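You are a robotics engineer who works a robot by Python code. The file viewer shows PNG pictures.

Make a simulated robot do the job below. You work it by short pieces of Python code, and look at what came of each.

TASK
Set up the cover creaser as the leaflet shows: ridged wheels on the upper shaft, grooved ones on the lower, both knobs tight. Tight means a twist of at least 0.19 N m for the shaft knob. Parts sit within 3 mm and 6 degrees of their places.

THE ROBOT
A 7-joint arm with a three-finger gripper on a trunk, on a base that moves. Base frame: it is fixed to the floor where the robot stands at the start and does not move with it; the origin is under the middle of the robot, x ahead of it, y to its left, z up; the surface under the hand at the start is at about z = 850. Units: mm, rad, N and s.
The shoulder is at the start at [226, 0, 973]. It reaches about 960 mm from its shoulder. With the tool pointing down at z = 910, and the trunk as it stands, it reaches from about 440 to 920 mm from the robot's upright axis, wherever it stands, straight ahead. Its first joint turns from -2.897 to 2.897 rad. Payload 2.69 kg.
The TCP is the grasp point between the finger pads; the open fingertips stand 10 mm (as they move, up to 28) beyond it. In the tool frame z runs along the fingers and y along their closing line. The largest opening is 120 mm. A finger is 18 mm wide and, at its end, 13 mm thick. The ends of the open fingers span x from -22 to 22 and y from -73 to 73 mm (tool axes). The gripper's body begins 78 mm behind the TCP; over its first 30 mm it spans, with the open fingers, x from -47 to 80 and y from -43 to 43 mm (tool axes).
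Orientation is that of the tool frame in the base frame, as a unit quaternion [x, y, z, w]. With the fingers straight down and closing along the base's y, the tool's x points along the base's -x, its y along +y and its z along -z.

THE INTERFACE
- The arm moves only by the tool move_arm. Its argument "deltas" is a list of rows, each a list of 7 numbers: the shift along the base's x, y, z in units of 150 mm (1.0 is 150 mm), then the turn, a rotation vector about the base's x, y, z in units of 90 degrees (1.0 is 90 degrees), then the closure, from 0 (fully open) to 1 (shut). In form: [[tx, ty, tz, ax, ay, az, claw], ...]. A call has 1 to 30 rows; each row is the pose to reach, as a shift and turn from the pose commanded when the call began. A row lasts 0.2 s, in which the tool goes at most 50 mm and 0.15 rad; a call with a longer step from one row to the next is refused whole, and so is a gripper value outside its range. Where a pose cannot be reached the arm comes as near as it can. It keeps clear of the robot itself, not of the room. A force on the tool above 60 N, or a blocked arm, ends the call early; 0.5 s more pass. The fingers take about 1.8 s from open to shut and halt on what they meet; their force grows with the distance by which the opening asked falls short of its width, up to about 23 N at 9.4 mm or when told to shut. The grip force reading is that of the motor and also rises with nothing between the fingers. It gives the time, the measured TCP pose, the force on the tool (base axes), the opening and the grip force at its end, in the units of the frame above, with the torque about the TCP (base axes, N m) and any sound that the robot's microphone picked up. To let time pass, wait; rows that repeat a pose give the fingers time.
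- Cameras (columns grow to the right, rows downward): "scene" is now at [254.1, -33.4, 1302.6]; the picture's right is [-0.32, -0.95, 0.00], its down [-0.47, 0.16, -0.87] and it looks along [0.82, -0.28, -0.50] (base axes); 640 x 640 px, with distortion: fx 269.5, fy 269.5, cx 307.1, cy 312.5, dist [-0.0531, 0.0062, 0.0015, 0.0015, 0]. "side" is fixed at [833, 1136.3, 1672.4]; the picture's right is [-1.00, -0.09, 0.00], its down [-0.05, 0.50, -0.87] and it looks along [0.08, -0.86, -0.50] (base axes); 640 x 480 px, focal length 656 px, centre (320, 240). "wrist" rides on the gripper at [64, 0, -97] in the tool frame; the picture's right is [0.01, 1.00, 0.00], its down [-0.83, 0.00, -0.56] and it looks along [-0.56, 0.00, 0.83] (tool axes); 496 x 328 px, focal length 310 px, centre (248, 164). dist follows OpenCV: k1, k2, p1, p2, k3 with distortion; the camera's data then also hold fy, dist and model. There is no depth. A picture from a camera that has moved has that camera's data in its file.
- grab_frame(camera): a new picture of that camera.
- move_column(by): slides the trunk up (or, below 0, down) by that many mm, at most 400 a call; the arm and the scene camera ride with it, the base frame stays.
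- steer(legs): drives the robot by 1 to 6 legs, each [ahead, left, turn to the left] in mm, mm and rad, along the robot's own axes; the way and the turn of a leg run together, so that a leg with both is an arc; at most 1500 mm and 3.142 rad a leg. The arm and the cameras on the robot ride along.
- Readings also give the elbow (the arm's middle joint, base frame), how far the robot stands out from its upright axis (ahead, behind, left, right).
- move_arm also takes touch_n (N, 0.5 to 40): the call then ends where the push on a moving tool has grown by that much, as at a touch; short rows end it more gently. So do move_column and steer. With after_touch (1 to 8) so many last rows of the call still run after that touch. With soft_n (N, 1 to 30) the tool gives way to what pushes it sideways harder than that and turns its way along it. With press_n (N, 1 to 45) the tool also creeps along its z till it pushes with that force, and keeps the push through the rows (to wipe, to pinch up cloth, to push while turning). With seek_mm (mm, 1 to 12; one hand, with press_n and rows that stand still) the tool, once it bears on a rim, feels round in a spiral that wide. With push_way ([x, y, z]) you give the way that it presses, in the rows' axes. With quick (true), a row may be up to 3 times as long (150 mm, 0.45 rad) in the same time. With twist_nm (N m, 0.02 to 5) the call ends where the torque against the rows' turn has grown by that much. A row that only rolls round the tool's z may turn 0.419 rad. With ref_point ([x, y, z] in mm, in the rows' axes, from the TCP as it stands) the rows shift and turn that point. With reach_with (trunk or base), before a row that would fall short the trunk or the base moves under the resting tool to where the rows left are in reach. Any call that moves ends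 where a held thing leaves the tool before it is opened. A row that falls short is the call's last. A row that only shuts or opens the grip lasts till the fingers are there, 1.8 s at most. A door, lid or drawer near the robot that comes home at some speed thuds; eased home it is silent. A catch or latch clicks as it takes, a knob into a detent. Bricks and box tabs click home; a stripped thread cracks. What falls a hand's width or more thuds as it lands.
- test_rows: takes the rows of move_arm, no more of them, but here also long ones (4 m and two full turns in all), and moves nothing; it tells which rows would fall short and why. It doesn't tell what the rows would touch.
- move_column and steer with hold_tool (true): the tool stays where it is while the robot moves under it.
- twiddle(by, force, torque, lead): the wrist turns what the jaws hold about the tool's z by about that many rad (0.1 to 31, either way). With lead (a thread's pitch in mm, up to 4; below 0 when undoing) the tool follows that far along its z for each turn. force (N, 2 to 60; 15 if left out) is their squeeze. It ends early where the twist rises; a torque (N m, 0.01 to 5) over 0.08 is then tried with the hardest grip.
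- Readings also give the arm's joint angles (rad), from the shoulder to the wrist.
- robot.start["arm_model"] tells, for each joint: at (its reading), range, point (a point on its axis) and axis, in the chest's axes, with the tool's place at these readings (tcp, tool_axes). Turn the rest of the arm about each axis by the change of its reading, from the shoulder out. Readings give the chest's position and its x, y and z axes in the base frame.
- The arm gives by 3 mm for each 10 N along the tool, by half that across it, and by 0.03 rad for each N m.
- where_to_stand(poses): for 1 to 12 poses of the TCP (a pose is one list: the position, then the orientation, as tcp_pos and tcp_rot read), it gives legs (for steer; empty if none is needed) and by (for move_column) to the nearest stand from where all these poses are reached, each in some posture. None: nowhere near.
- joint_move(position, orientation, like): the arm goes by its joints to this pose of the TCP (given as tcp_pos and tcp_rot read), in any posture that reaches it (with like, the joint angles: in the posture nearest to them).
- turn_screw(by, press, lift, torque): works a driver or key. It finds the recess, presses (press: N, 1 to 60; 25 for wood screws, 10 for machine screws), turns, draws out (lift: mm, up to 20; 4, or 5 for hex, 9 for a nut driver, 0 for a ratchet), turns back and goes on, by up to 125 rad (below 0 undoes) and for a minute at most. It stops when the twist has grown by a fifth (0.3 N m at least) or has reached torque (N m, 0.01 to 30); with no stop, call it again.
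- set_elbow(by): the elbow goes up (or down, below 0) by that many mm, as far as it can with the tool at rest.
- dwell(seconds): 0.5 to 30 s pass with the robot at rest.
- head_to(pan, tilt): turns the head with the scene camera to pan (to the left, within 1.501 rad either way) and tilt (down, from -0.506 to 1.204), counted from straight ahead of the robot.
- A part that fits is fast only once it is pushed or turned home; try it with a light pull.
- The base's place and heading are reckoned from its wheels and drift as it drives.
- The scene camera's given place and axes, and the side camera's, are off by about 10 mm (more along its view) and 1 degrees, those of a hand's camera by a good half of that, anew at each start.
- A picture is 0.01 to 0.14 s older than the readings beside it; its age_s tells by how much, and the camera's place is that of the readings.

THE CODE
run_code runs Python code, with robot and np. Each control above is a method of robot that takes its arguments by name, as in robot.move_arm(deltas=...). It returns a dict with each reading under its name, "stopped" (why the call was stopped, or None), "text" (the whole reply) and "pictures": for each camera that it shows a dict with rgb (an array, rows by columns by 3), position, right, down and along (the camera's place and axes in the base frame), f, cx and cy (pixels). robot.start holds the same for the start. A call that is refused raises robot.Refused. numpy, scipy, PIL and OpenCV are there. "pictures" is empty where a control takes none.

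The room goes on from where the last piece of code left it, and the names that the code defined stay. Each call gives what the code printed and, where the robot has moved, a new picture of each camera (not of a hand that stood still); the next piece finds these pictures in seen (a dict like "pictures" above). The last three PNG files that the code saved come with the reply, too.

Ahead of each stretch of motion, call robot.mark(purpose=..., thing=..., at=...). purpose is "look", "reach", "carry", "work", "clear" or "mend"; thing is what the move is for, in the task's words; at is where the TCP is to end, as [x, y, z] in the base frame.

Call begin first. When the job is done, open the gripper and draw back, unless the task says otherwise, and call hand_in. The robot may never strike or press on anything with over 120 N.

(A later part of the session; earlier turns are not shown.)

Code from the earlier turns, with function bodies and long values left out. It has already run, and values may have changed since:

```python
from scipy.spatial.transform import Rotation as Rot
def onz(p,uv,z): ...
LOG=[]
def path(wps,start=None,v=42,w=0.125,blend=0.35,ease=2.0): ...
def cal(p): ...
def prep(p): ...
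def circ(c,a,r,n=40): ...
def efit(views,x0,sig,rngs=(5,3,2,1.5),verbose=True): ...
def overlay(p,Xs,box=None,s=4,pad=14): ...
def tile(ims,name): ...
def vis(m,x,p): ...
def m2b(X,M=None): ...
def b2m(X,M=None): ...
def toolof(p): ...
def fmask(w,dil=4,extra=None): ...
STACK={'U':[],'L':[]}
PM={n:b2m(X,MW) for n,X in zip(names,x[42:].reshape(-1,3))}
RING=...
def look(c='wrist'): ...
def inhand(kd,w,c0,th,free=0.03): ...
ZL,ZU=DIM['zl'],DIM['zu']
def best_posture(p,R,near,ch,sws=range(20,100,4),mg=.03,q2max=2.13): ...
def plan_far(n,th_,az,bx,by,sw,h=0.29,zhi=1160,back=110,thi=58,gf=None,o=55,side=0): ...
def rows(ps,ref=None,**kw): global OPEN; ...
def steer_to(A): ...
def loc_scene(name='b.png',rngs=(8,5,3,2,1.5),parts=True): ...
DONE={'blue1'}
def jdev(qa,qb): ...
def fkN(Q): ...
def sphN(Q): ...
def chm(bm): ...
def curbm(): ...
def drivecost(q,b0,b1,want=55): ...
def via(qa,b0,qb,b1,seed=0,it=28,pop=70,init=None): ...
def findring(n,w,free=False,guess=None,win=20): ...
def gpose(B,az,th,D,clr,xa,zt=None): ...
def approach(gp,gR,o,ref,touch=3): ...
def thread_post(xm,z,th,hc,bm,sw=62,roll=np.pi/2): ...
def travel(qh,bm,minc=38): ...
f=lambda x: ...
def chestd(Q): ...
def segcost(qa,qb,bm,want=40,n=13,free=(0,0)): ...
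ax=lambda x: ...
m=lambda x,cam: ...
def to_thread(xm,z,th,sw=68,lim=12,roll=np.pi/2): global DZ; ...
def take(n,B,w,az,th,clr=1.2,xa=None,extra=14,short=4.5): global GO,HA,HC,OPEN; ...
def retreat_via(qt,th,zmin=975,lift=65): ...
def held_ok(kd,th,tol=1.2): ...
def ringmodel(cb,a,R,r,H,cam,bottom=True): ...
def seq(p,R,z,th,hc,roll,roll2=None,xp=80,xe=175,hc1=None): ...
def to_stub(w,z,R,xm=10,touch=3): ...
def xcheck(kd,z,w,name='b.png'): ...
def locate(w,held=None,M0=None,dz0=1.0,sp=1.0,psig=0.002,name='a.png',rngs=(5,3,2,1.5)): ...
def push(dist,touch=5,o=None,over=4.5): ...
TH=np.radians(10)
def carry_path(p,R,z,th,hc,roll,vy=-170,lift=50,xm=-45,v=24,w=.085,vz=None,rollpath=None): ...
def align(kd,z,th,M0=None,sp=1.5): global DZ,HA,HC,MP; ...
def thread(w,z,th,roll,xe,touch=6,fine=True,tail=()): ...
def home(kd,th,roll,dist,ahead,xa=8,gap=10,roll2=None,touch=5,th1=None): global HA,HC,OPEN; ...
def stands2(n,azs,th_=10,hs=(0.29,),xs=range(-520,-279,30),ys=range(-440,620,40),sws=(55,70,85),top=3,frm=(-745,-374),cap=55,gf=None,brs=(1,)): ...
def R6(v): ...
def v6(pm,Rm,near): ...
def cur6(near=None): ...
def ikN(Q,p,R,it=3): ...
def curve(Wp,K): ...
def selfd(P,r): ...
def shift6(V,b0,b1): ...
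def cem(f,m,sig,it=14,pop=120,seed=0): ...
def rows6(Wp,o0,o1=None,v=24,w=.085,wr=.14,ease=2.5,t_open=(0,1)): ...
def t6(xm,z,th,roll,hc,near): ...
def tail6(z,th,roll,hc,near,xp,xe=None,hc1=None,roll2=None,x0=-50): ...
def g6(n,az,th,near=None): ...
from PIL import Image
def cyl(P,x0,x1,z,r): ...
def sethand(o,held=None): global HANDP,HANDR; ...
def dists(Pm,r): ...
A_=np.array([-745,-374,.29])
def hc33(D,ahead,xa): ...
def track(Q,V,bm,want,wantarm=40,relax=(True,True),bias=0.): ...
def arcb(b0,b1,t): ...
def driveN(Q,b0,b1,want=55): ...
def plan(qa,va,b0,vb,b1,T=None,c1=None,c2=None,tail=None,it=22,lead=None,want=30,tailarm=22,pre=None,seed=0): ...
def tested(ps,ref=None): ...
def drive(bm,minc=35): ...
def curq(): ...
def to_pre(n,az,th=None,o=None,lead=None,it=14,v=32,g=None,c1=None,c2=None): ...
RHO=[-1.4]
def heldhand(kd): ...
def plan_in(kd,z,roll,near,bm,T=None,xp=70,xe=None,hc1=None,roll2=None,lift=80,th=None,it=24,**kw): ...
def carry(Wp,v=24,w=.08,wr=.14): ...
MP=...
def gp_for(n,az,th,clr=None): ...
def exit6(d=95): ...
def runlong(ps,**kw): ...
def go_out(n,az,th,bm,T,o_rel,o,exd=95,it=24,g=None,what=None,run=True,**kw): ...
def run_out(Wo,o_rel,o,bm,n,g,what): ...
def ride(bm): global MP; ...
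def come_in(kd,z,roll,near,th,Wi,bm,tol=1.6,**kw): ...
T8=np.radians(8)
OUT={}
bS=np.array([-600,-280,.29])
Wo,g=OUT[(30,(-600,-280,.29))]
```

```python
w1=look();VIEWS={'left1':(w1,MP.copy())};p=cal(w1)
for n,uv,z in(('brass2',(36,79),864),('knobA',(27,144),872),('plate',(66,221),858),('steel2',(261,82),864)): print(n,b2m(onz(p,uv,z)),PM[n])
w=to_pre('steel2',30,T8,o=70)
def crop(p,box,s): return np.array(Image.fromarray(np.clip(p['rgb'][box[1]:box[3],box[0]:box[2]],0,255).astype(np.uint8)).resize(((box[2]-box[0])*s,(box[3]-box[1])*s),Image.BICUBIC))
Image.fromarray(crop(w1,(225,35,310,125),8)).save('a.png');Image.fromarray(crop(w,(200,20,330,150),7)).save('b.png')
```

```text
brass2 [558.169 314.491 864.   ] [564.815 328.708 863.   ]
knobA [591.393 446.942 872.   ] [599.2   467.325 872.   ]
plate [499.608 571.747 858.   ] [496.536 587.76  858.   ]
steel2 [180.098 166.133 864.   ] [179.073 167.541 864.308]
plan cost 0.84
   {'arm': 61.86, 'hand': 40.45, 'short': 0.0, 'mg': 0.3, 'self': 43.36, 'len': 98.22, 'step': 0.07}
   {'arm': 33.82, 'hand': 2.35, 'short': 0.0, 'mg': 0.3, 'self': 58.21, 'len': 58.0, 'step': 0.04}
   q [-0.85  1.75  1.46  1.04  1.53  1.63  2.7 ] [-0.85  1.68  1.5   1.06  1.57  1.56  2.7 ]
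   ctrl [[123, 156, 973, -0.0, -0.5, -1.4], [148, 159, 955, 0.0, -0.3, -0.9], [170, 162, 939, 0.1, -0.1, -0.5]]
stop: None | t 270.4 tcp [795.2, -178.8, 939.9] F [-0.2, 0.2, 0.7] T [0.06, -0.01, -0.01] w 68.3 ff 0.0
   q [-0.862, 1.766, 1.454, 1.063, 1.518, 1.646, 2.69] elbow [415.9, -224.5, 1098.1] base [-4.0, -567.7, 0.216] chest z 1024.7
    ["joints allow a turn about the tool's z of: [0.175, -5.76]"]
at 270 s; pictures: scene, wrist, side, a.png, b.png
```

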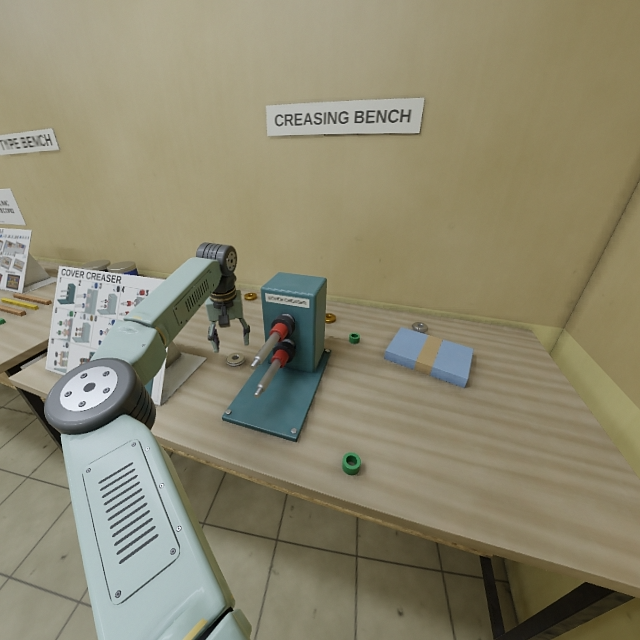

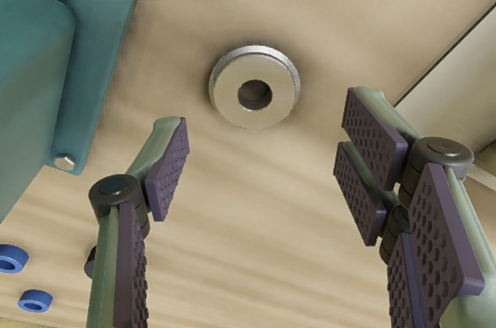

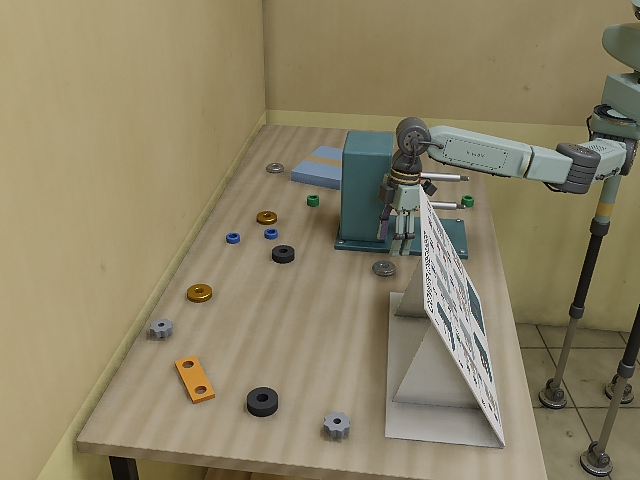

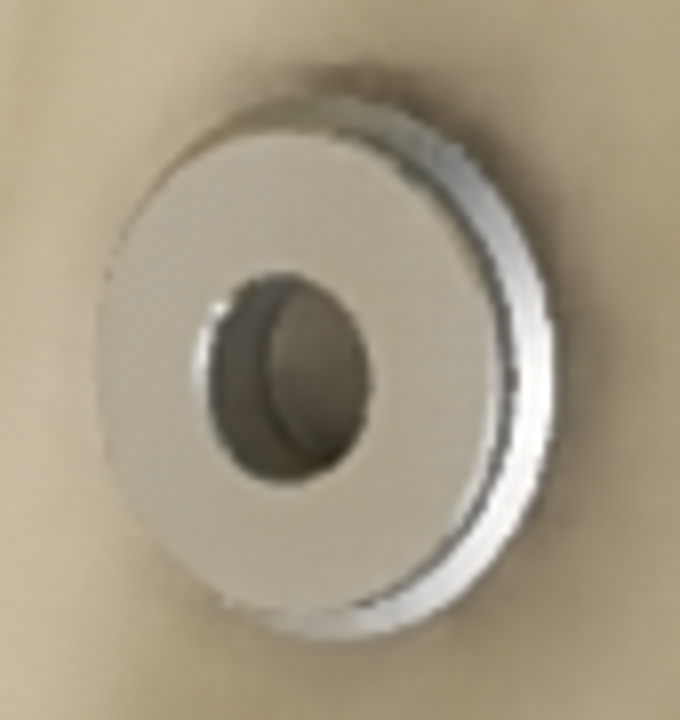

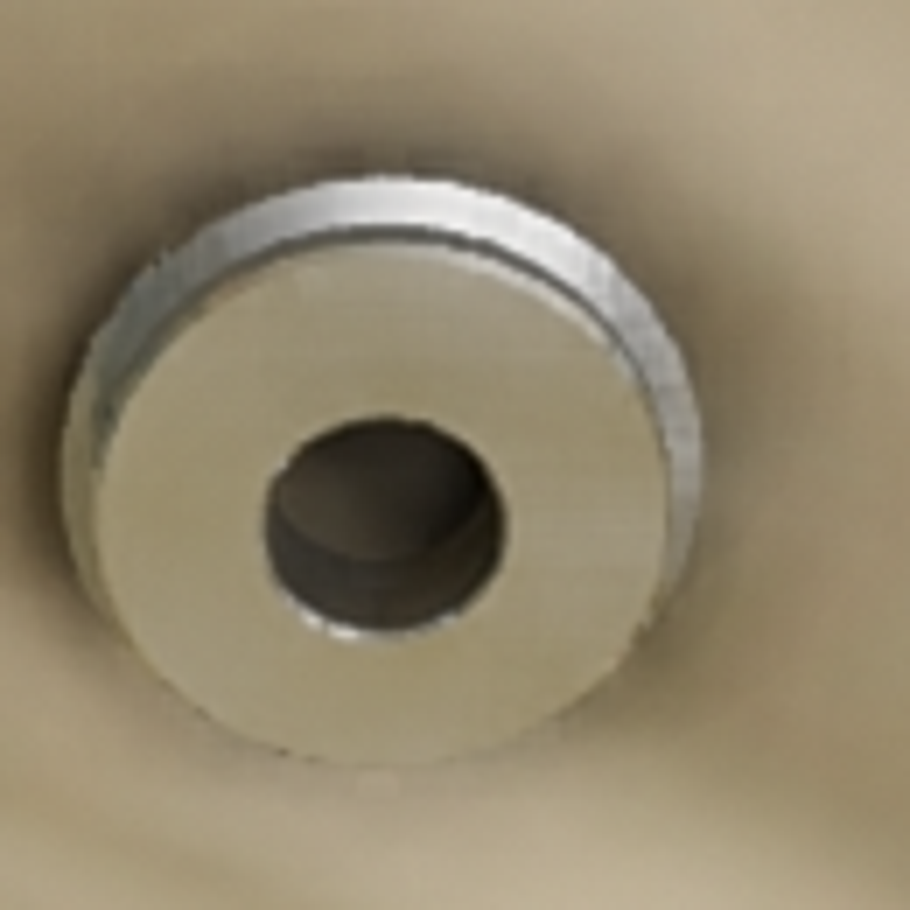

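```python
_ringmodel=ringmodel
def steelmodel(cb,a,R,r,H,cam,Rb):
    a=np.array(a,float);cb=np.array(cb,float);L=[];d=cam-cb;d/=np.linalg.norm(d);el=d@a
    P,T,N=circ(cb+a*H/2,a,R,56);t=H/2/((cam-P)@a);Q=P+(cam-P)*t[:,None]-(cb+a*H);L.append((P,T,np.linalg.norm(Q,axis=1)>Rb+1.2))
    P,T,N=circ(cb+a*H,a,Rb,48);L.append((P,T,((cam-P)*N).sum(1)<0))
    P,T,N=circ(cb+a*H,a,r+.3,28);L.append((P,T,((cam-P)*N).sum(1)>0))
    P,T,N=circ(cb,a,r,28);t=H/((cam-P)@a);Q=P+(cam-P)*t[:,None]-(cb+a*H);L.append((P,T,np.linalg.norm(Q,axis=1)<r-1))
    return tuple(np.concatenate([l[i] for l in L]) for i in range(3))
p1,p2=prep(cal(w1)),prep(cal(w));B0=onz(p2,(255,95),864);print(b2m(B0))
m=lambda x,cam:steelmodel([x[0],x[1],x[2]],[0,0,1],x[3],x[4],x[5],cam,x[6])
x,_=efit([(p2,m,fmask(w['width'],2))],[B0[0],B0[1],849.5,28,10,14,24.5],[3,3,.3,2,.1,2,2],(4,2.5,1.5,1.2));print(x)
tile([overlay(p2,[vis(m,x,p2)],s=6,pad=10),overlay(p1,[vis(m,x,p1)],s=8,pad=10)],'a.png')
```

```text
[180.49 166.19 864.  ]
  fit n 81 med|r| 0.17 inl 0.96
[ 808.54 -175.29  849.51   28.04   10.01   12.39   24.57]
at 270 s; pictures: a.png
```

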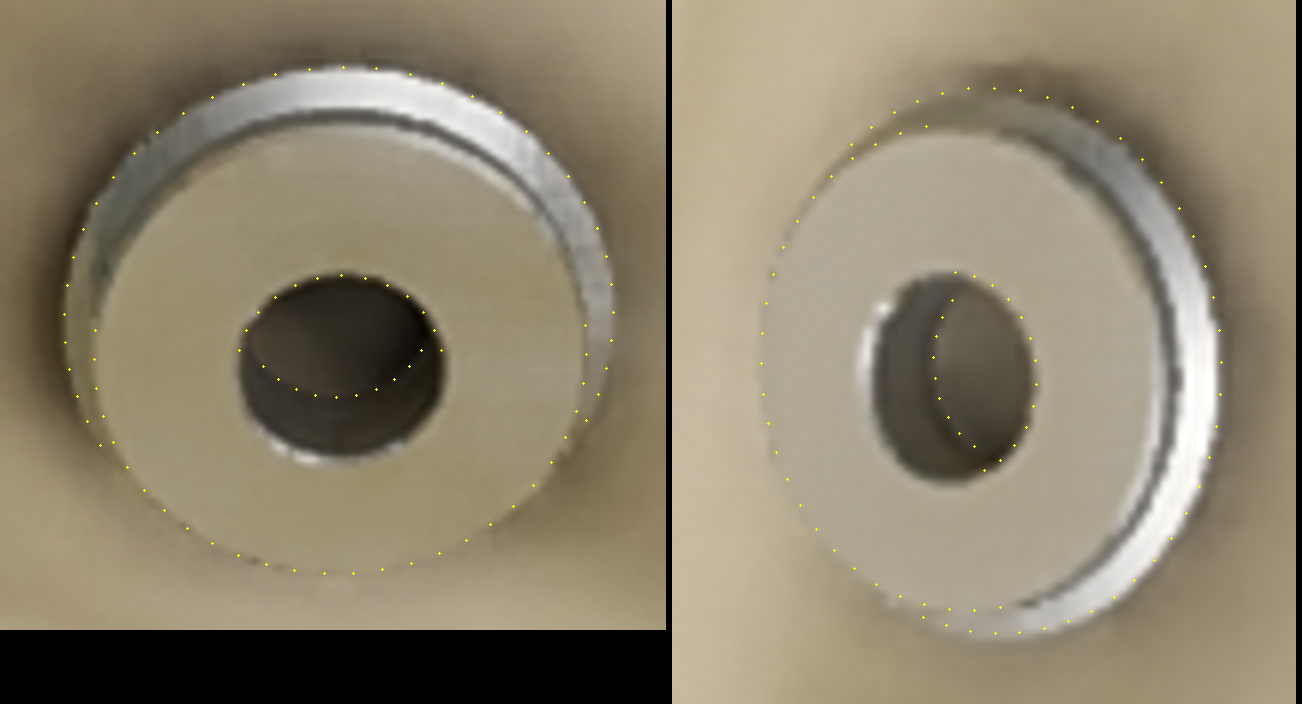

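```python
RING['steel']=(28.04,10.0,12.4)
def ringmodel(cb,a,R,r,H,cam,bottom=True):
    if 27.6<R<28.6 and H<15: a=np.array(a,float);return steelmodel(cb,a/np.linalg.norm(a),R,r,H,cam,24.57)
    return _ringmodel(cb,a,R,r,H,cam)
T4=np.radians(4);B=np.r_[x[:2],849.5]
w,im=take('steel2',B,w,np.radians(30)+MP[2],T4,clr=-.2,xa=.5,extra=13,short=None);tile([im],'a.png')
```

```text
stop: None | t 272.9 tcp [806.5, -176.5, 879.4] F [-0.2, 0.2, 3.3] T [0.01, -0.01, 0.03] w 53.1 ff 22.2
   q [-0.799, 1.689, 1.51, 0.963, 1.538, 1.62, 2.733] elbow [434.2, -232.0, 1067.4] base [-4.0, -567.7, 0.216] chest z 1024.7
    ["joints allow a turn about the tool's z of: [0.175, -5.76]"]
  fit n 65 med|r| 0.15 inl 0.94
in hand [ 0.972 -0.06  28.986] d [ 0.381 -0.06   0.798] tilt [-0.527  0.851]
at 273 s; pictures: scene, wrist, side, a.png
```

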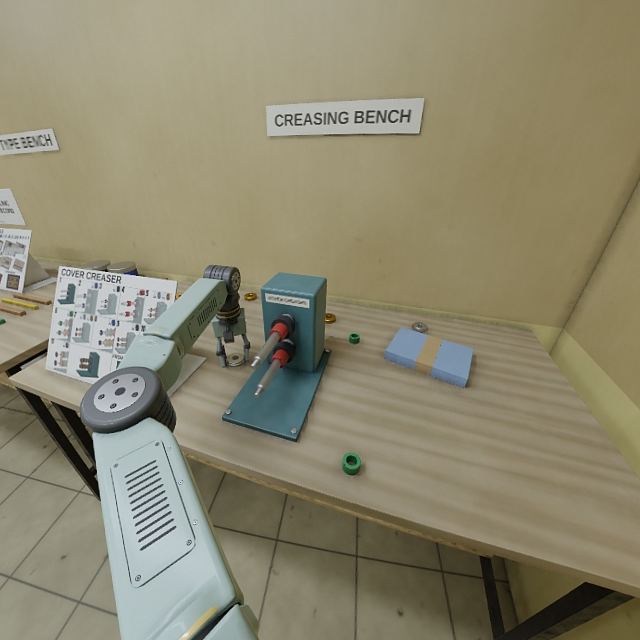

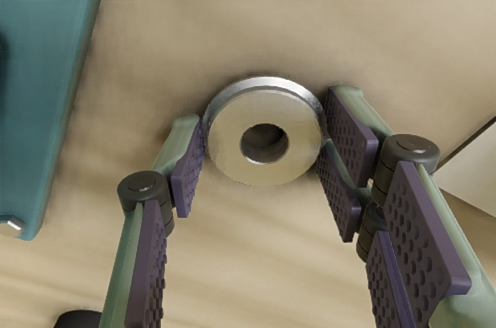

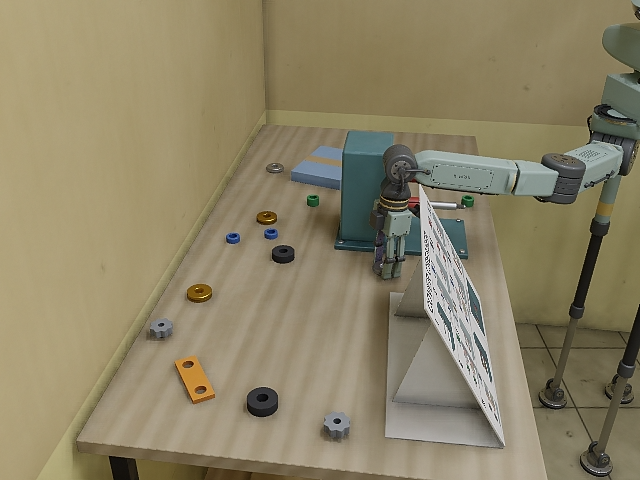

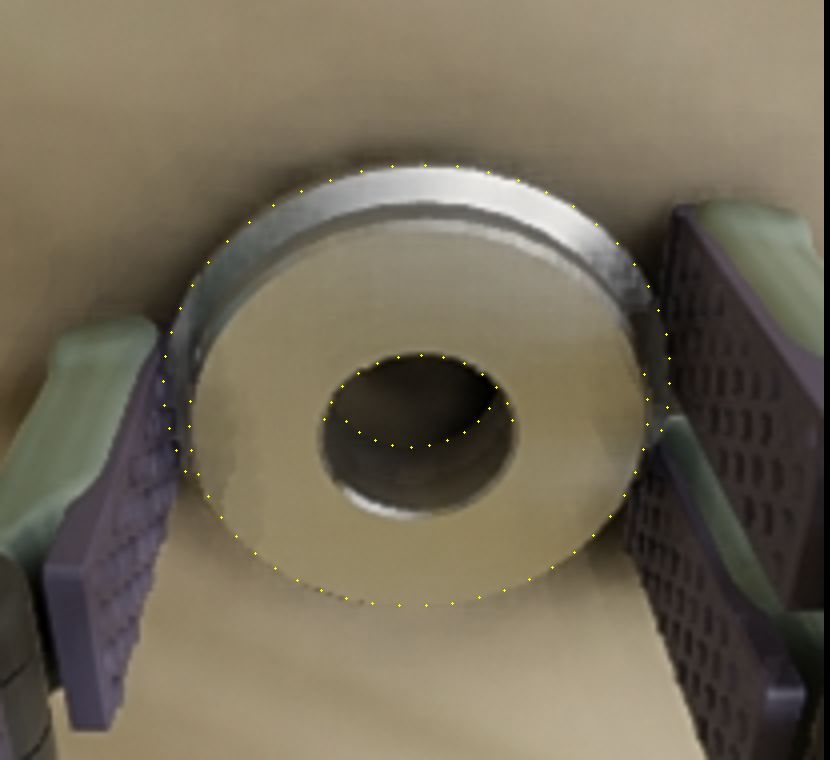

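```python
Wi,qi=plan_in('steel',ZU,85,-1.7,A_,T=[110,160,1020,0,-.5,-1.0],xp=104,th=T4,lift=70)
Wi2,qi2=plan_in('steel',ZU,85,-1.7,np.array([-760,-300,.29]),T=[110,160,1020,0,-.5,-1.0],xp=104,th=T4,lift=70)
```

```text
plan cost 3.12
   {'arm': 40.13, 'hand': -6.36, 'short': 5.86, 'mg': 0.26, 'self': 29.46, 'len': 175.92, 'step': 0.1}
   {'drive': 56.82}
   {'arm': 230.76, 'hand': 30.23, 'short': 0.0, 'mg': 0.29, 'self': 7.08, 'len': 73.3, 'step': 0.04}
   {'arm': 118.34, 'hand': -38.27, 'short': 0.0, 'mg': 0.37, 'self': 25.35, 'len': 154.0, 'step': 0.13}
   q [-1.55  1.45  1.21  1.93  1.69  1.03  1.53] [-1.69  0.95  1.27  2.27  2.2   0.61  1.26] [-1.21  1.01  1.14  1.91  2.44  0.58  1.14]
   ctrl [[180, 165, 949, 0.0, -0.1, -0.5], [128, 160, 983, 0.0, -0.5, -1.1], [73, 156, 995, 0.1, -0.9, -1.5]]
   ctrl [[-79, 34, 1016, 0.1, -1.2, -1.7], [-79, -1, 1019, 0.1, -1.6, -1.7]]
plan cost 3.24
   {'arm': 40.04, 'hand': -6.43, 'short': 5.93, 'mg': 0.25, 'self': 42.45, 'len': 146.54, 'step': 0.08}
   {'drive': 56.93}
   {'arm': 228.65, 'hand': 30.03, 'short': 0.0, 'mg': 0.15, 'self': 21.57, 'len': 129.34, 'step': 0.07}
   {'arm': 118.33, 'hand': -38.27, 'short': 0.0, 'mg': 0.16, 'self': 40.81, 'len': 154.0, 'step': 0.14}
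   q [-1.34  1.61  1.23  1.69  1.5   1.29  2.  ] [-1.59  0.87  1.29  2.42  2.5   0.76  1.04] [-1.1   0.96  1.14  2.01  2.7   0.7   0.95]
   ctrl [[180, 165, 949, 0.0, -0.1, -0.5], [137, 147, 971, 0.0, -0.3, -0.7], [103, 136, 985, -0.0, -0.6, -1.1]]
   ctrl [[-78, 57, 999, -0.0, -1.1, -1.4], [-79, -1, 1019, 0.1, -1.6, -1.7]]
at 273 s; pictures: none, as the robot has not moved
```

```python
robot.mark(purpose='carry',thing='ridged wheel to the upper shaft',at=[float(v) for v in m2b(Wi[-1][-1][:3])])
ps=rows6(Wi[0],0,0,v=22,w=.07);print(len(ps),[round(p[0][2]) for p in ps]);tested(ps);r=rows(ps[:3]);ok,im=held_ok('steel',T4);tile([im],'a.png');print(ok)
```

```text
17 [884, 897, 917, 938, 956, 965, 971, 975, 979, 982, 985, 987, 990, 992, 993, 995, 995]
stop: None | t 274.0 tcp [805.3, -176.9, 914.8] F [0.3, -0.8, -2.5] T [-0.02, 0.02, -0.01] w 53.1 ff 22.4
   q [-0.808, 1.737, 1.48, 0.963, 1.511, 1.649, 2.717] elbow [430.5, -232.9, 1087.5] base [-4.0, -567.7, 0.216] chest z 1024.6
    ["joints allow a turn about the tool's z of: [0.175, -5.76]"]
  fit n 68 med|r| 0.29 inl 0.85
in hand [ 0.575 -0.14  29.503] d [-0.397 -0.08   0.516] tilt [-0.447 -0.11 ]
held: edge points 61
True
at 274 s; pictures: scene, wrist, side, a.png
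```

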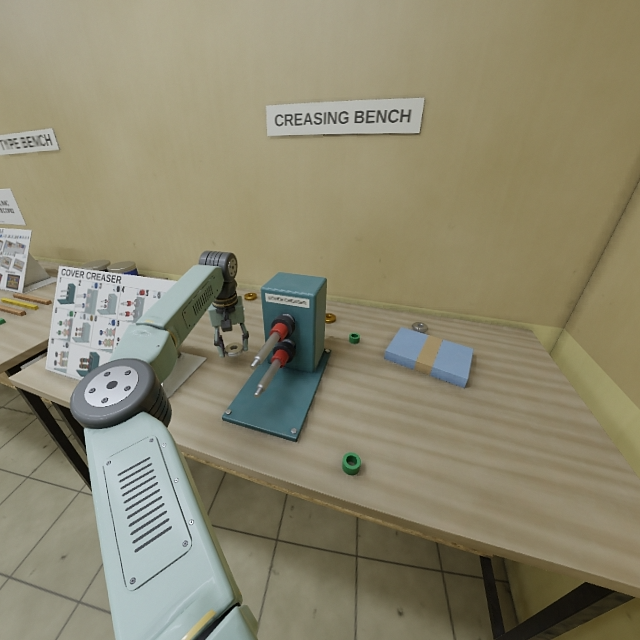

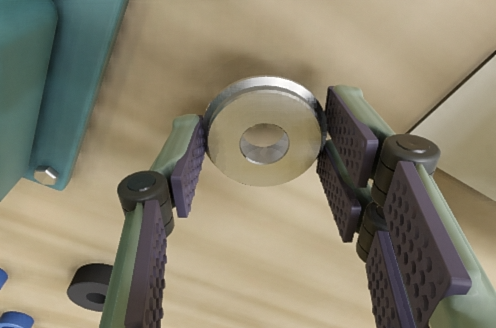

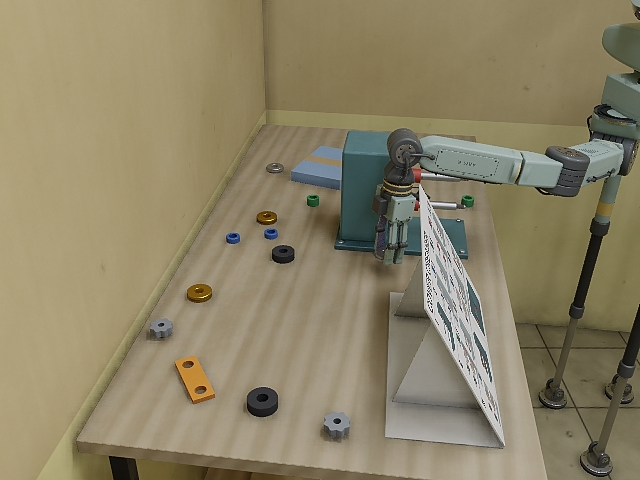

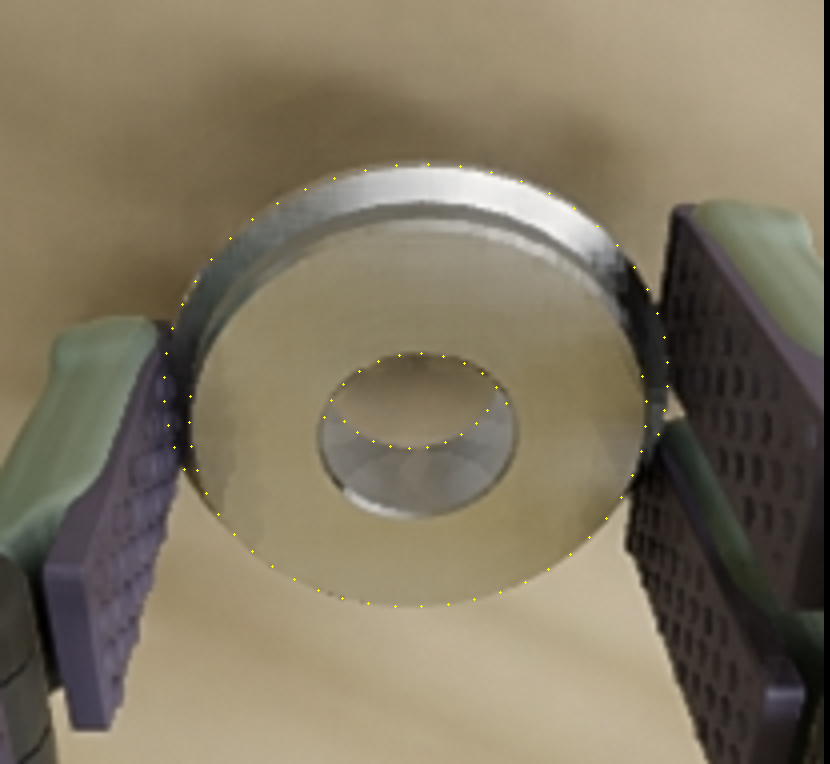

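```python
r=rows(ps[3:]);RHO[0]=Wi[0][-1][5];ok,im=held_ok('steel',T4,1.6);tile([im],'c.png');assert ok
ride(A_);Wj,qj=plan_in('steel',ZU,85,-1.7,A_,lift=0,th=T4,it=16,xp=104);carry(Wj[0],v=22,w=.07);w=align('steel',ZU,T4,sp=3)
```

```text
stop: stopped in row 11: the held thing left the tool; the commanded pose is now the measured one | t 276.5 tcp [727.5, -177.8, 989.8] F [0.4, -0.8, -0.2] T [0.01, 0.01, 0.02] w 8.1 ff 1.9
   q [-1.401, 1.595, 1.22, 1.759, 1.595, 1.211, 1.735] elbow [235.0, -160.1, 1048.4] base [-6.2, -563.2, 0.214] chest z 1026.2
    ["joints allow a turn about the tool's z of: [1.222, -4.712]", 'heard: thud', 'stopped in row 11: the held thing left the tool; the commanded pose is now the measured one']
  fit n 6 med|r| 0.17 inl 0.83
in hand [ 2.543 -1.558 28.853] d [ 1.571 -1.498 -0.133] tilt [ 0.211 -0.811]
held: edge points 0
Traceback (most recent call last):
  File "code124", line 1, in <module>
    r=rows(ps[3:]);RHO[0]=Wi[0][-1][5];ok,im=held_ok('steel',T4,1.6);tile([im],'c.png');assert ok
                                                                                               ^^
AssertionError
at 277 s; pictures: scene, wrist, side, c.png
```

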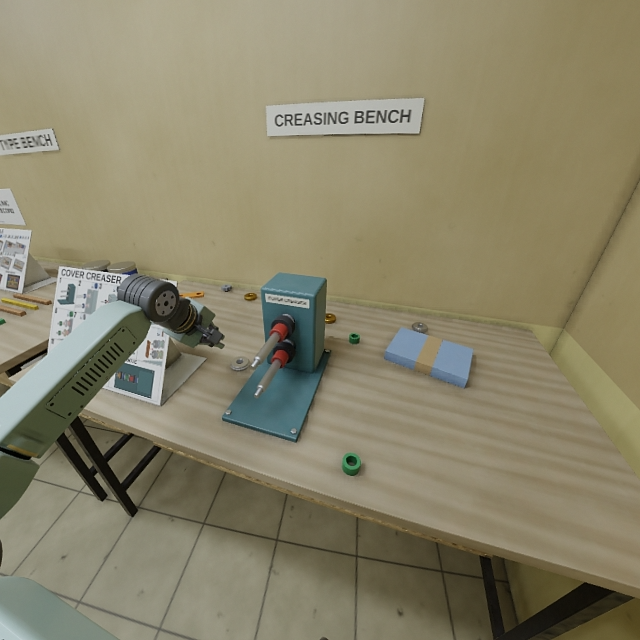

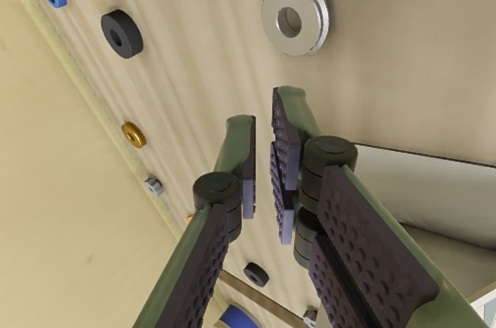

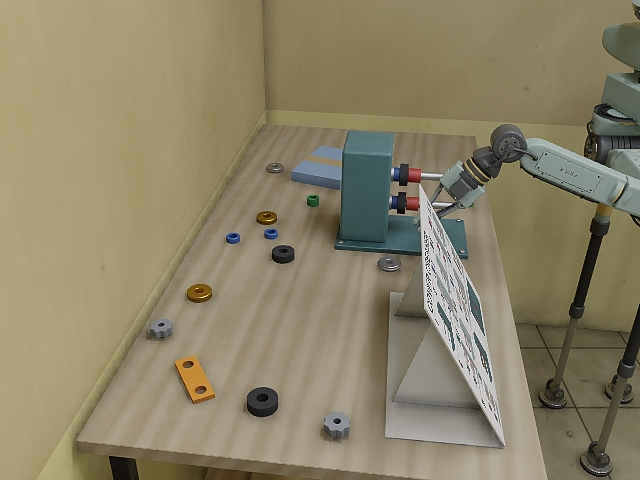

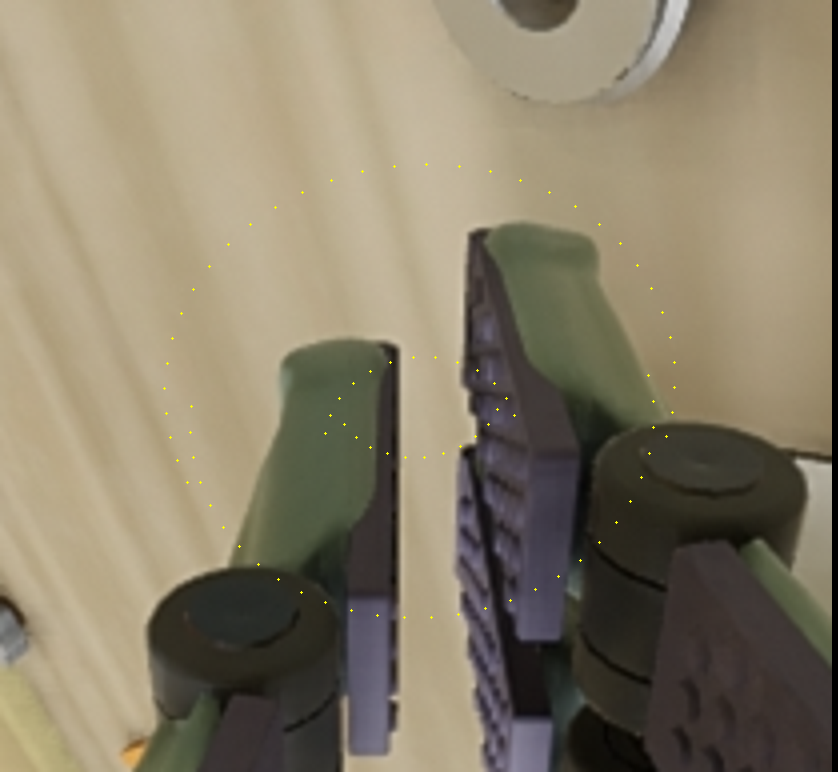

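```python
np.set_printoptions(precision=2,linewidth=200)
for i,l in enumerate(LOG):
    if 'time' not in l or 'joint angles' not in l: continue
    if l.get('finger_force',0)>5 or 'left the tool' in str(l.get('stopped')) or 'thud' in l.get('text',''):
        R=Rot.from_quat(l['tcp_rot']).as_matrix()
        print(i,l['time'],'w',l['width'],'ff',l['finger_force'],'g_tool',-R[2],'q',np.array(l['joint angles']),np.array(l['robot x, y, heading'][:2]).round(0),'LEFT' if 'left the tool' in str(l.get('stopped')) else '', 'THUD' if 'thud' in l['text'] else '')
```

```text
9 30.9 w 33.0 ff 22.5 g_tool [ 0.14 -0.    0.99] q [-0.21  1.65  1.45  0.93  1.64  1.59  2.69] [-143. -645.]  
10 32.3 w 33.0 ff 23.3 g_tool [ 0.14 -0.    0.99] q [-0.25  1.73  1.38  1.01  1.6   1.7   2.64] [-143. -645.]  
11 34.2 w 33.0 ff 23.0 g_tool [0.36 0.33 0.87] q [-0.83  1.59  1.18  1.88  1.62  1.46  2.02] [-143. -645.]  
12 37.6 w 33.0 ff 23.1 g_tool [-0.  1. -0.] q [-1.7   1.89  2.02  2.36  0.87 -0.7   2.22] [-143. -645.]  
13 40.9 w 33.0 ff 22.6 g_tool [-0.    1.    0.01] q [-1.49  1.89  2.    2.22  0.73 -0.71  2.26] [-143. -645.]  
14 44.8 w 33.0 ff 22.8 g_tool [ 0.    1.   -0.01] q [-1.31  1.86  2.01  2.06  0.64 -0.72  2.29] [-143. -645.]  
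16 47.8 w 33.9 ff 23.0 g_tool [0. 1. 0.] q [-1.08  1.91  2.03  2.14  0.11 -1.3   2.56] [-143. -645.]  
17 53.5 w 33.9 ff 23.5 g_tool [0. 1. 0.] q [-0.87  1.84  2.02  1.84  0.04 -1.2   2.61] [-143. -645.]  
24 68.2 w 33.5 ff 21.7 g_tool [0.54 0.   0.84] q [-0.73  1.89  1.98  1.05  1.4   0.89  2.54] [ 156. -486.]  
25 69.6 w 33.5 ff 23.2 g_tool [0.54 0.   0.84] q [-0.82  1.94  1.77  1.13  1.46  1.07  2.54] [ 156. -486.]  
26 71.6 w 32.8 ff 23.0 g_tool [ 0.77 -0.59  0.24] q [-1.24  1.99  1.22  1.96  2.1   0.77  2.7 ] [ 156. -486.]  
27 74.2 w 32.8 ff 23.0 g_tool [ 0.77 -0.59  0.24] q [-1.24  1.99  1.22  1.96  2.1   0.77  2.7 ] [-150. -655.]  
28 76.9 w 0.3 ff 18.4 g_tool [ 0.74 -0.03  0.67] q [-0.78  1.83  1.41  1.83  1.93  1.1   2.23] [-156. -654.] LEFT THUD
30 81.7 w 33.2 ff 22.7 g_tool [ 0.09 -0.    1.  ] q [-0.58  1.75  1.58  1.3   1.44  1.53  2.7 ] [-155. -654.]  
31 84.4 w 33.2 ff 23.1 g_tool [0.39 0.54 0.75] q [-1.17  1.66  1.28  2.13  1.55  1.08  1.87] [-155. -654.]  
32 87.0 w 31.3 ff 22.3 g_tool [-0.  1. -0.] q [-1.76  1.92  1.78  2.29  0.8  -0.46  2.15] [-155. -654.]  
33 87.6 w 17.1 ff 19.3 g_tool [ 0.  1. -0.] q [-1.76  1.92  1.77  2.29  0.8  -0.46  2.15] [-155. -654.]  
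34 91.3 w 15.5 ff 19.5 g_tool [0. 0. 1.] q [-0.53  1.72  1.39  1.5   1.44  1.76  0.87] [-155. -654.]  
35 92.7 w 15.5 ff 18.8 g_tool [-0.   -0.01  1.  ] q [-0.55  1.66  1.44  1.53  1.48  1.71  0.86] [-155. -654.]  
40 100.4 w 33.2 ff 7.1 g_tool [0. 0. 1.] q [-0.54  1.66  1.46  1.42  1.5   1.7   0.98] [-155. -654.]  
41 101.9 w 33.2 ff 7.8 g_tool [0. 0. 1.] q [-0.53  1.7   1.43  1.39  1.47  1.73  0.99] [-155. -654.]  
42 103.3 w 29.1 ff 0.1 g_tool [0.01 0.19 0.98] q [-0.73  1.78  1.37  1.68  1.47  1.6   0.87] [-155. -654.] LEFT 
43 105.8 w 33.1 ff 23.0 g_tool [ 0.14 -0.    0.99] q [-0.57  1.76  1.54  1.55  1.49  1.69  0.89] [-155. -654.]  
44 107.3 w 33.1 ff 23.1 g_tool [ 0.14 -0.    0.99] q [-0.57  1.76  1.54  1.55  1.49  1.69  0.89] [-155. -654.]  
45 108.8 w 33.1 ff 23.1 g_tool [ 0.14 -0.    0.99] q [-0.57  1.76  1.54  1.55  1.49  1.69  0.89] [-155. -654.]  
46 112.1 w 33.1 ff 22.8 g_tool [0.12 0.46 0.88] q [-0.89  1.8   1.36  2.05  1.72  1.46  0.63] [-155. -654.]  
47 114.8 w 33.1 ff 23.2 g_tool [0.07 0.85 0.52] q [-1.36  1.61  1.24  2.41  2.16  1.17  0.6 ] [-155. -654.]  
48 118.4 w 33.1 ff 22.4 g_tool [-0.7   0.71  0.1 ] q [-1.67  1.02  1.22  2.29  2.19  0.73  0.48] [-155. -654.]  
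49 120.9 w 33.1 ff 23.0 g_tool [-0.7   0.71  0.1 ] q [-1.54  1.04  1.21  2.2   2.27  0.73  0.44] [-155. -654.]  
50 125.4 w 33.1 ff 22.4 g_tool [-0.7   0.71  0.09] q [-1.31  1.07  1.16  2.01  2.4   0.71  0.38] [-155. -654.]  
51 128.2 w 33.1 ff 22.7 g_tool [-0.59  0.71  0.39] q [-1.13  1.26  1.1   2.03  2.54  1.3   0.09] [-155. -654.]  
52 133.7 w 33.1 ff 22.8 g_tool [-0.59  0.71  0.39] q [-0.91  1.32  1.11  1.73  2.6   1.2   0.09] [-155. -654.]  
54 141.7 w 52.8 ff 22.8 g_tool [ 0.18 -0.01  0.98] q [-0.25  1.66  1.47  0.74  1.71  1.59  2.33] [-155. -654.]  
55 147.3 w 52.8 ff 23.0 g_tool [-0.09  1.    0.01] q [-1.6   0.76  1.13  2.34  2.34  0.83  1.28] [-155. -654.]  
56 153.4 w 52.8 ff 22.5 g_tool [-0.09  1.    0.01] q [-1.22  0.85  1.03  2.06  2.58  0.78  1.14] [-155. -654.]  
57 157.9 w 53.5 ff 22.9 g_tool [-0.59  0.71  0.39] q [-0.87  0.96  0.74  2.03  2.72  1.49  0.42] [-155. -654.]  
58 159.1 w 53.5 ff 22.6 g_tool [-0.59  0.71  0.39] q [-0.86  0.97  0.74  2.01  2.72  1.49  0.42] [-155. -654.]  
59 163.9 w 53.5 ff 23.2 g_tool [-0.59  0.71  0.39] q [-0.72  1.07  0.76  1.75  2.77  1.35  0.39] [-155. -654.]  
63 176.4 w 53.4 ff 22.3 g_tool [ 0.17 -0.    0.98] q [-0.72  1.61  1.35  0.91  1.84  1.71  1.94] [ 254. -700.]  
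64 179.8 w 53.4 ff 22.2 g_tool [0.18 0.38 0.91] q [-0.79  1.87  1.29  1.59  1.7   1.8   0.56] [ 254. -700.]  
65 182.4 w 53.4 ff 22.4 g_tool [0.18 0.38 0.91] q [-0.79  1.87  1.29  1.58  1.7   1.8   0.56] [-153. -639.]  
66 187.7 w 53.4 ff 22.7 g_tool [-0.09 -1.    0.01] q [-1.54  0.5   0.95  2.12  1.71  1.   -0.91] [-153. -644.]  
67 191.8 w 52.9 ff 22.4 g_tool [-0.09 -1.    0.02] q [-1.36  0.61  0.94  1.98  1.76  0.86 -0.94] [-153. -644.]  
68 195.0 w 52.9 ff 22.5 g_tool [-0.08 -1.    0.01] q [-1.24  0.66  0.93  1.9   1.86  0.76 -1.  ] [-153. -644.]  
69 198.0 w 54.1 ff 22.3 g_tool [-0.12 -0.99  0.08] q [-1.11  0.88  0.81  1.51  1.26  1.11 -0.51] [-153. -644.]  
70 203.1 w 54.1 ff 22.6 g_tool [-0.12 -0.99  0.08] q [-0.88  1.02  0.78  1.18  1.21  1.05 -0.38] [-153. -644.]  
73 213.2 w 33.0 ff 22.5 g_tool [ 0.55 -0.    0.84] q [-0.17  1.81  1.68  1.49  1.84  1.75  1.11] [-153. -644.]  
74 218.0 w 33.0 ff 22.2 g_tool [-0.43  0.86  0.27] q [-1.53  1.4   1.27  2.45  2.61  1.27 -0.01] [-153. -644.]  
75 227.8 w 33.0 ff 22.9 g_tool [-0.42  0.86  0.28] q [-1.04  1.46  1.32  1.91  2.73  1.19 -0.03] [-153. -644.]  
79 239.3 w 33.5 ff 22.9 g_tool [ 0.54 -0.01  0.84] q [-0.3   1.69  1.61  0.99  1.7   1.09  2.68] [ 179. -728.]  
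80 243.1 w 33.5 ff 22.5 g_tool [-0.11  0.43  0.9 ] q [-0.72  1.85  1.4   1.46  1.48  1.34  0.93] [ 179. -728.]  
81 245.7 w 33.5 ff 22.7 g_tool [-0.11  0.43  0.9 ] q [-0.72  1.85  1.4   1.46  1.48  1.34  0.93] [-154. -653.]  
82 250.5 w 33.5 ff 23.3 g_tool [-0.07 -1.    0.05] q [-1.61  1.04  1.27  1.74  0.81  0.98 -0.38] [-155. -653.]  
83 260.3 w 33.5 ff 23.2 g_tool [-0.07 -1.    0.05] q [-1.07  1.16  1.15  1.23  0.78  0.89 -0.25] [-154. -653.]  
87 272.9 w 53.1 ff 22.2 g_tool [0.08 0.   1.  ] q [-0.8   1.69  1.51  0.96  1.54  1.62  2.73] [  -4. -568.]  
88 274.0 w 53.1 ff 22.4 g_tool [0.09 0.01 1.  ] q [-0.81  1.74  1.48  0.96  1.51  1.65  2.72] [  -4. -568.]  
89 276.5 w 8.1 ff 1.9 g_tool [0.22 0.61 0.76] q [-1.4   1.59  1.22  1.76  1.59  1.21  1.74] [  -6. -563.] LEFT THUD
at 277 s; pictures: none, as the robot has not moved
```

```python
OPEN=8.1;DONE.discard('steel2');MP=loc_scene();w=look();p=cal(w);Bg=onz(p,(289,22),862.5);print(b2m(Bg));PM['steel2']=b2m(Bg);RHO[0]=-1.2
sethand(68);stands2('steel2',[0,15,30],10,hs=(curbm()[2],),xs=[curbm()[0]],ys=[curbm()[1]],sws=(70,85,100,110),top=8,cap=60)
for az in (10,20):
    g,pre=g6('steel2',az,TH);W_,qs=plan(curq(),cur6(RHO[0]),curbm(),pre,curbm(),tail=np.array([pre+(g-pre)*u for u in(.5,1)]),it=14)
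```

```text
fit n 72 med|r| 0.15 inl 0.94
scene: machine [ 614.892 -327.755   -0.072] change [-0.052  0.35   0.001]
[170.577 143.819 862.5  ]
steel2 az,h,bx,by,sw (15, np.float64(0.2862459181686914), np.float64(-602.47634905713), np.float64(-279.66353667272784), 110) arm 32 hand 2 [-0.88  1.48  1.21  1.22  1.83  1.71  2.88]
steel2 az,h,bx,by,sw (15, np.float64(0.2862459181686914), np.float64(-602.47634905713), np.float64(-279.66353667272784), 100) arm 32 hand 2 [-0.91  1.58  1.35  1.22  1.69  1.61  2.87]
steel2 az,h,bx,by,sw (15, np.float64(0.2862459181686914), np.float64(-602.47634905713), np.float64(-279.66353667272784), 85) arm 32 hand 2 [-0.93  1.73  1.57  1.22  1.47  1.46  2.86]
steel2 az,h,bx,by,sw (15, np.float64(0.2862459181686914), np.float64(-602.47634905713), np.float64(-279.66353667272784), 70) arm 32 hand 2 [-0.91  1.88  1.78  1.22  1.25  1.31  2.9 ]
steel2 az,h,bx,by,sw (30, np.float64(0.2862459181686914), np.float64(-602.47634905713), np.float64(-279.66353667272784), 110) arm 22 hand 2 [-0.87  1.48  1.21  1.24  1.88  1.73  2.61]
steel2 az,h,bx,by,sw (30, np.float64(0.2862459181686914), np.float64(-602.47634905713), np.float64(-279.66353667272784), 100) arm 22 hand 2 [-0.9   1.58  1.35  1.24  1.73  1.63  2.59]
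steel2 az,h,bx,by,sw (30, np.float64(0.2862459181686914), np.float64(-602.47634905713), np.float64(-279.66353667272784), 85) arm 22 hand 2 [-0.92  1.73  1.56  1.24  1.52  1.48  2.58]
steel2 az,h,bx,by,sw (30, np.float64(0.2862459181686914), np.float64(-602.47634905713), np.float64(-279.66353667272784), 70) arm 22 hand 2 [-0.9   1.88  1.78  1.24  1.3   1.33  2.6 ]
plan cost 3.10
   {'arm': 68.88, 'hand': 22.45, 'short': 0.0, 'mg': 0.04, 'self': 43.59, 'len': 86.62, 'step': 0.07}
   {'arm': 35.46, 'hand': 2.0, 'short': 0.0, 'mg': 0.05, 'self': 54.83, 'len': 58.0, 'step': 0.04}
   q [-0.94  1.74  1.42  1.21  1.5   1.6   2.96] [-0.93  1.66  1.47  1.22  1.55  1.52  2.96]
   ctrl [[117, 154, 974, 0.0, -0.5, -1.0], [135, 148, 959, -0.0, -0.3, -0.6], [157, 141, 939, 0.0, -0.2, -0.2]]
plan cost 0.76
   {'arm': 63.3, 'hand': 17.49, 'short': 0.0, 'mg': 0.24, 'self': 41.85, 'len': 87.54, 'step': 0.05}
   {'arm': 29.11, 'hand': 2.0, 'short': 0.0, 'mg': 0.24, 'self': 53.33, 'len': 58.0, 'step': 0.04}
   q [-0.93  1.75  1.44  1.23  1.51  1.59  2.77] [-0.92  1.68  1.49  1.23  1.56  1.52  2.76]
   ctrl [[121, 151, 972, 0.1, -0.5, -1.0], [141, 145, 954, 0.1, -0.3, -0.6], [158, 139, 939, 0.1, -0.2, -0.3]]
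at 277 s; pictures: b.png
```

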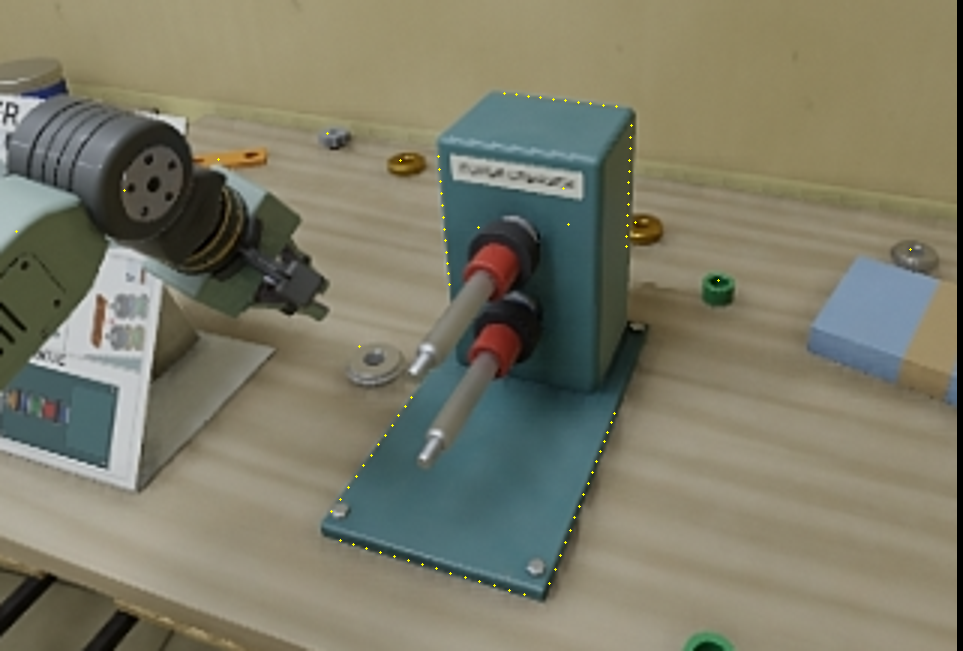

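```python
robot.mark(purpose='mend',thing='pick up the fallen ridged wheel',at=[float(v) for v in m2b(g[:3])])
w=to_pre('steel2',20,TH,o=66);B,im=findring('steel2',w);tile([im],'a.png');print(b2m(B))
```

```text
plan cost 0.76
   {'arm': 63.3, 'hand': 18.49, 'short': 0.0, 'mg': 0.24, 'self': 41.85, 'len': 87.54, 'step': 0.05}
   {'arm': 29.11, 'hand': 1.8, 'short': 0.0, 'mg': 0.24, 'self': 53.33, 'len': 58.0, 'step': 0.04}
   q [-0.93  1.75  1.44  1.23  1.51  1.59  2.77] [-0.92  1.68  1.49  1.23  1.56  1.52  2.76]
   ctrl [[121, 151, 972, 0.1, -0.5, -1.0], [141, 145, 954, 0.1, -0.3, -0.6], [158, 139, 939, 0.1, -0.2, -0.3]]
stop: None | t 279.6 tcp [780.6, -200.1, 940.4] F [0.3, -0.6, 0.3] T [0.04, 0.0, 0.01] w 65.7 ff 0.0
   q [-0.949, 1.765, 1.436, 1.244, 1.497, 1.6, 2.766] elbow [389.3, -206.8, 1098.7] base [-6.3, -563.2, 0.214] chest z 1026.3
    ["joints allow a turn about the tool's z of: [0.175, -5.76]"]
  fit n 79 med|r| 0.10 inl 0.97
steel2 at [ 795.66 -196.59   28.06   10.08   12.43  850.52] shift [0.25 0.03]
[170.83 143.87 850.52]
at 280 s; pictures: scene, wrist, side, a.png
```

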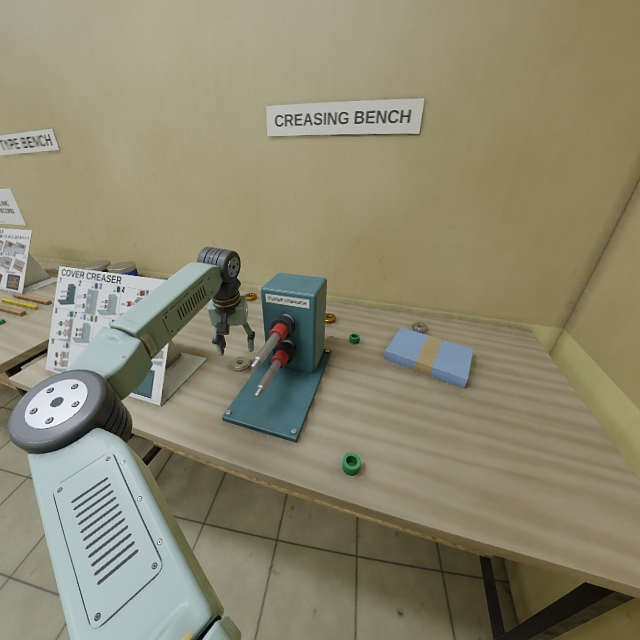

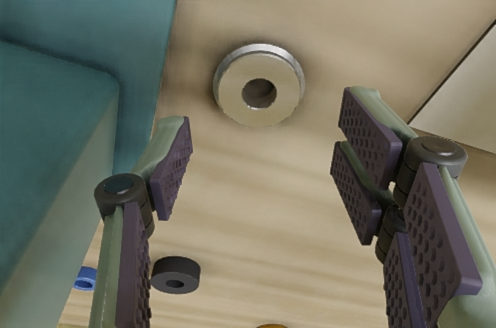

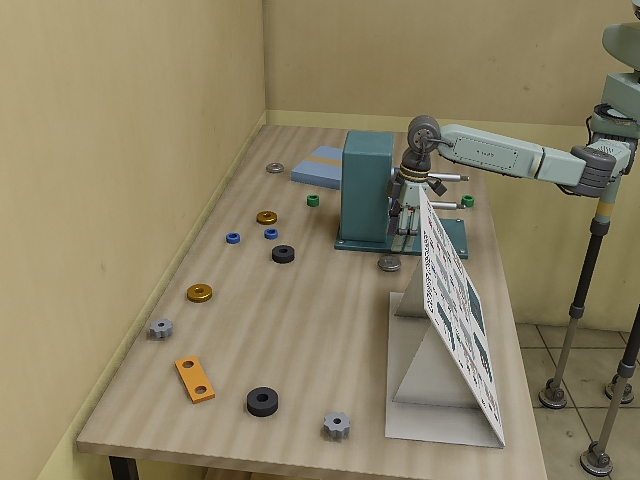

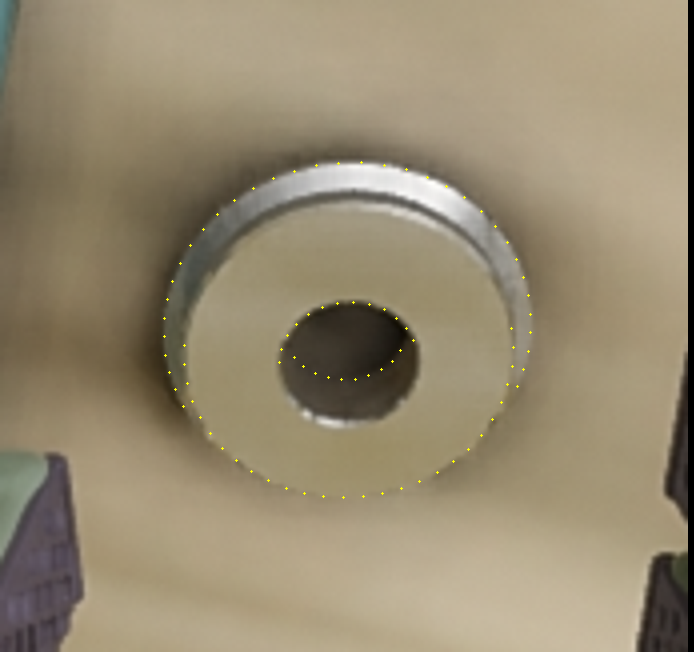

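```python
az=np.radians(20)+MP[2];gp,gR=gpose(B,az,TH,54,6.2,1,B[2]);ref=toolof(w)
ps=path([(gp+[0,0,12],gR,66),(gp,gR,66)],start=(*ref,OPEN),v=18);r=rows(ps+[(gp,gR,0)],ref);w=look();hc_,ha_,im=inhand('steel',w,gR.T@(B-gp),TH,free=.01);tile([im],'a.png')
```

```text
stop: None | t 282.5 tcp [792.2, -196.5, 886.8] F [0.8, -0.2, 0.1] T [0.02, 0.04, 0.0] w 53.0 ff 23.3
   q [-0.944, 1.695, 1.487, 1.253, 1.548, 1.522, 2.754] elbow [392.5, -204.6, 1074.2] base [-6.3, -563.2, 0.214] chest z 1026.3
    ["joints allow a turn about the tool's z of: [0.175, -5.76]"]
  fit n 69 med|r| 0.22 inl 0.96
in hand [ 2.809 -0.091 36.285] d [ 0.099 -0.091 -0.512] tilt [-0.433  0.701]
at 283 s; pictures: scene, wrist, side, a.png
```

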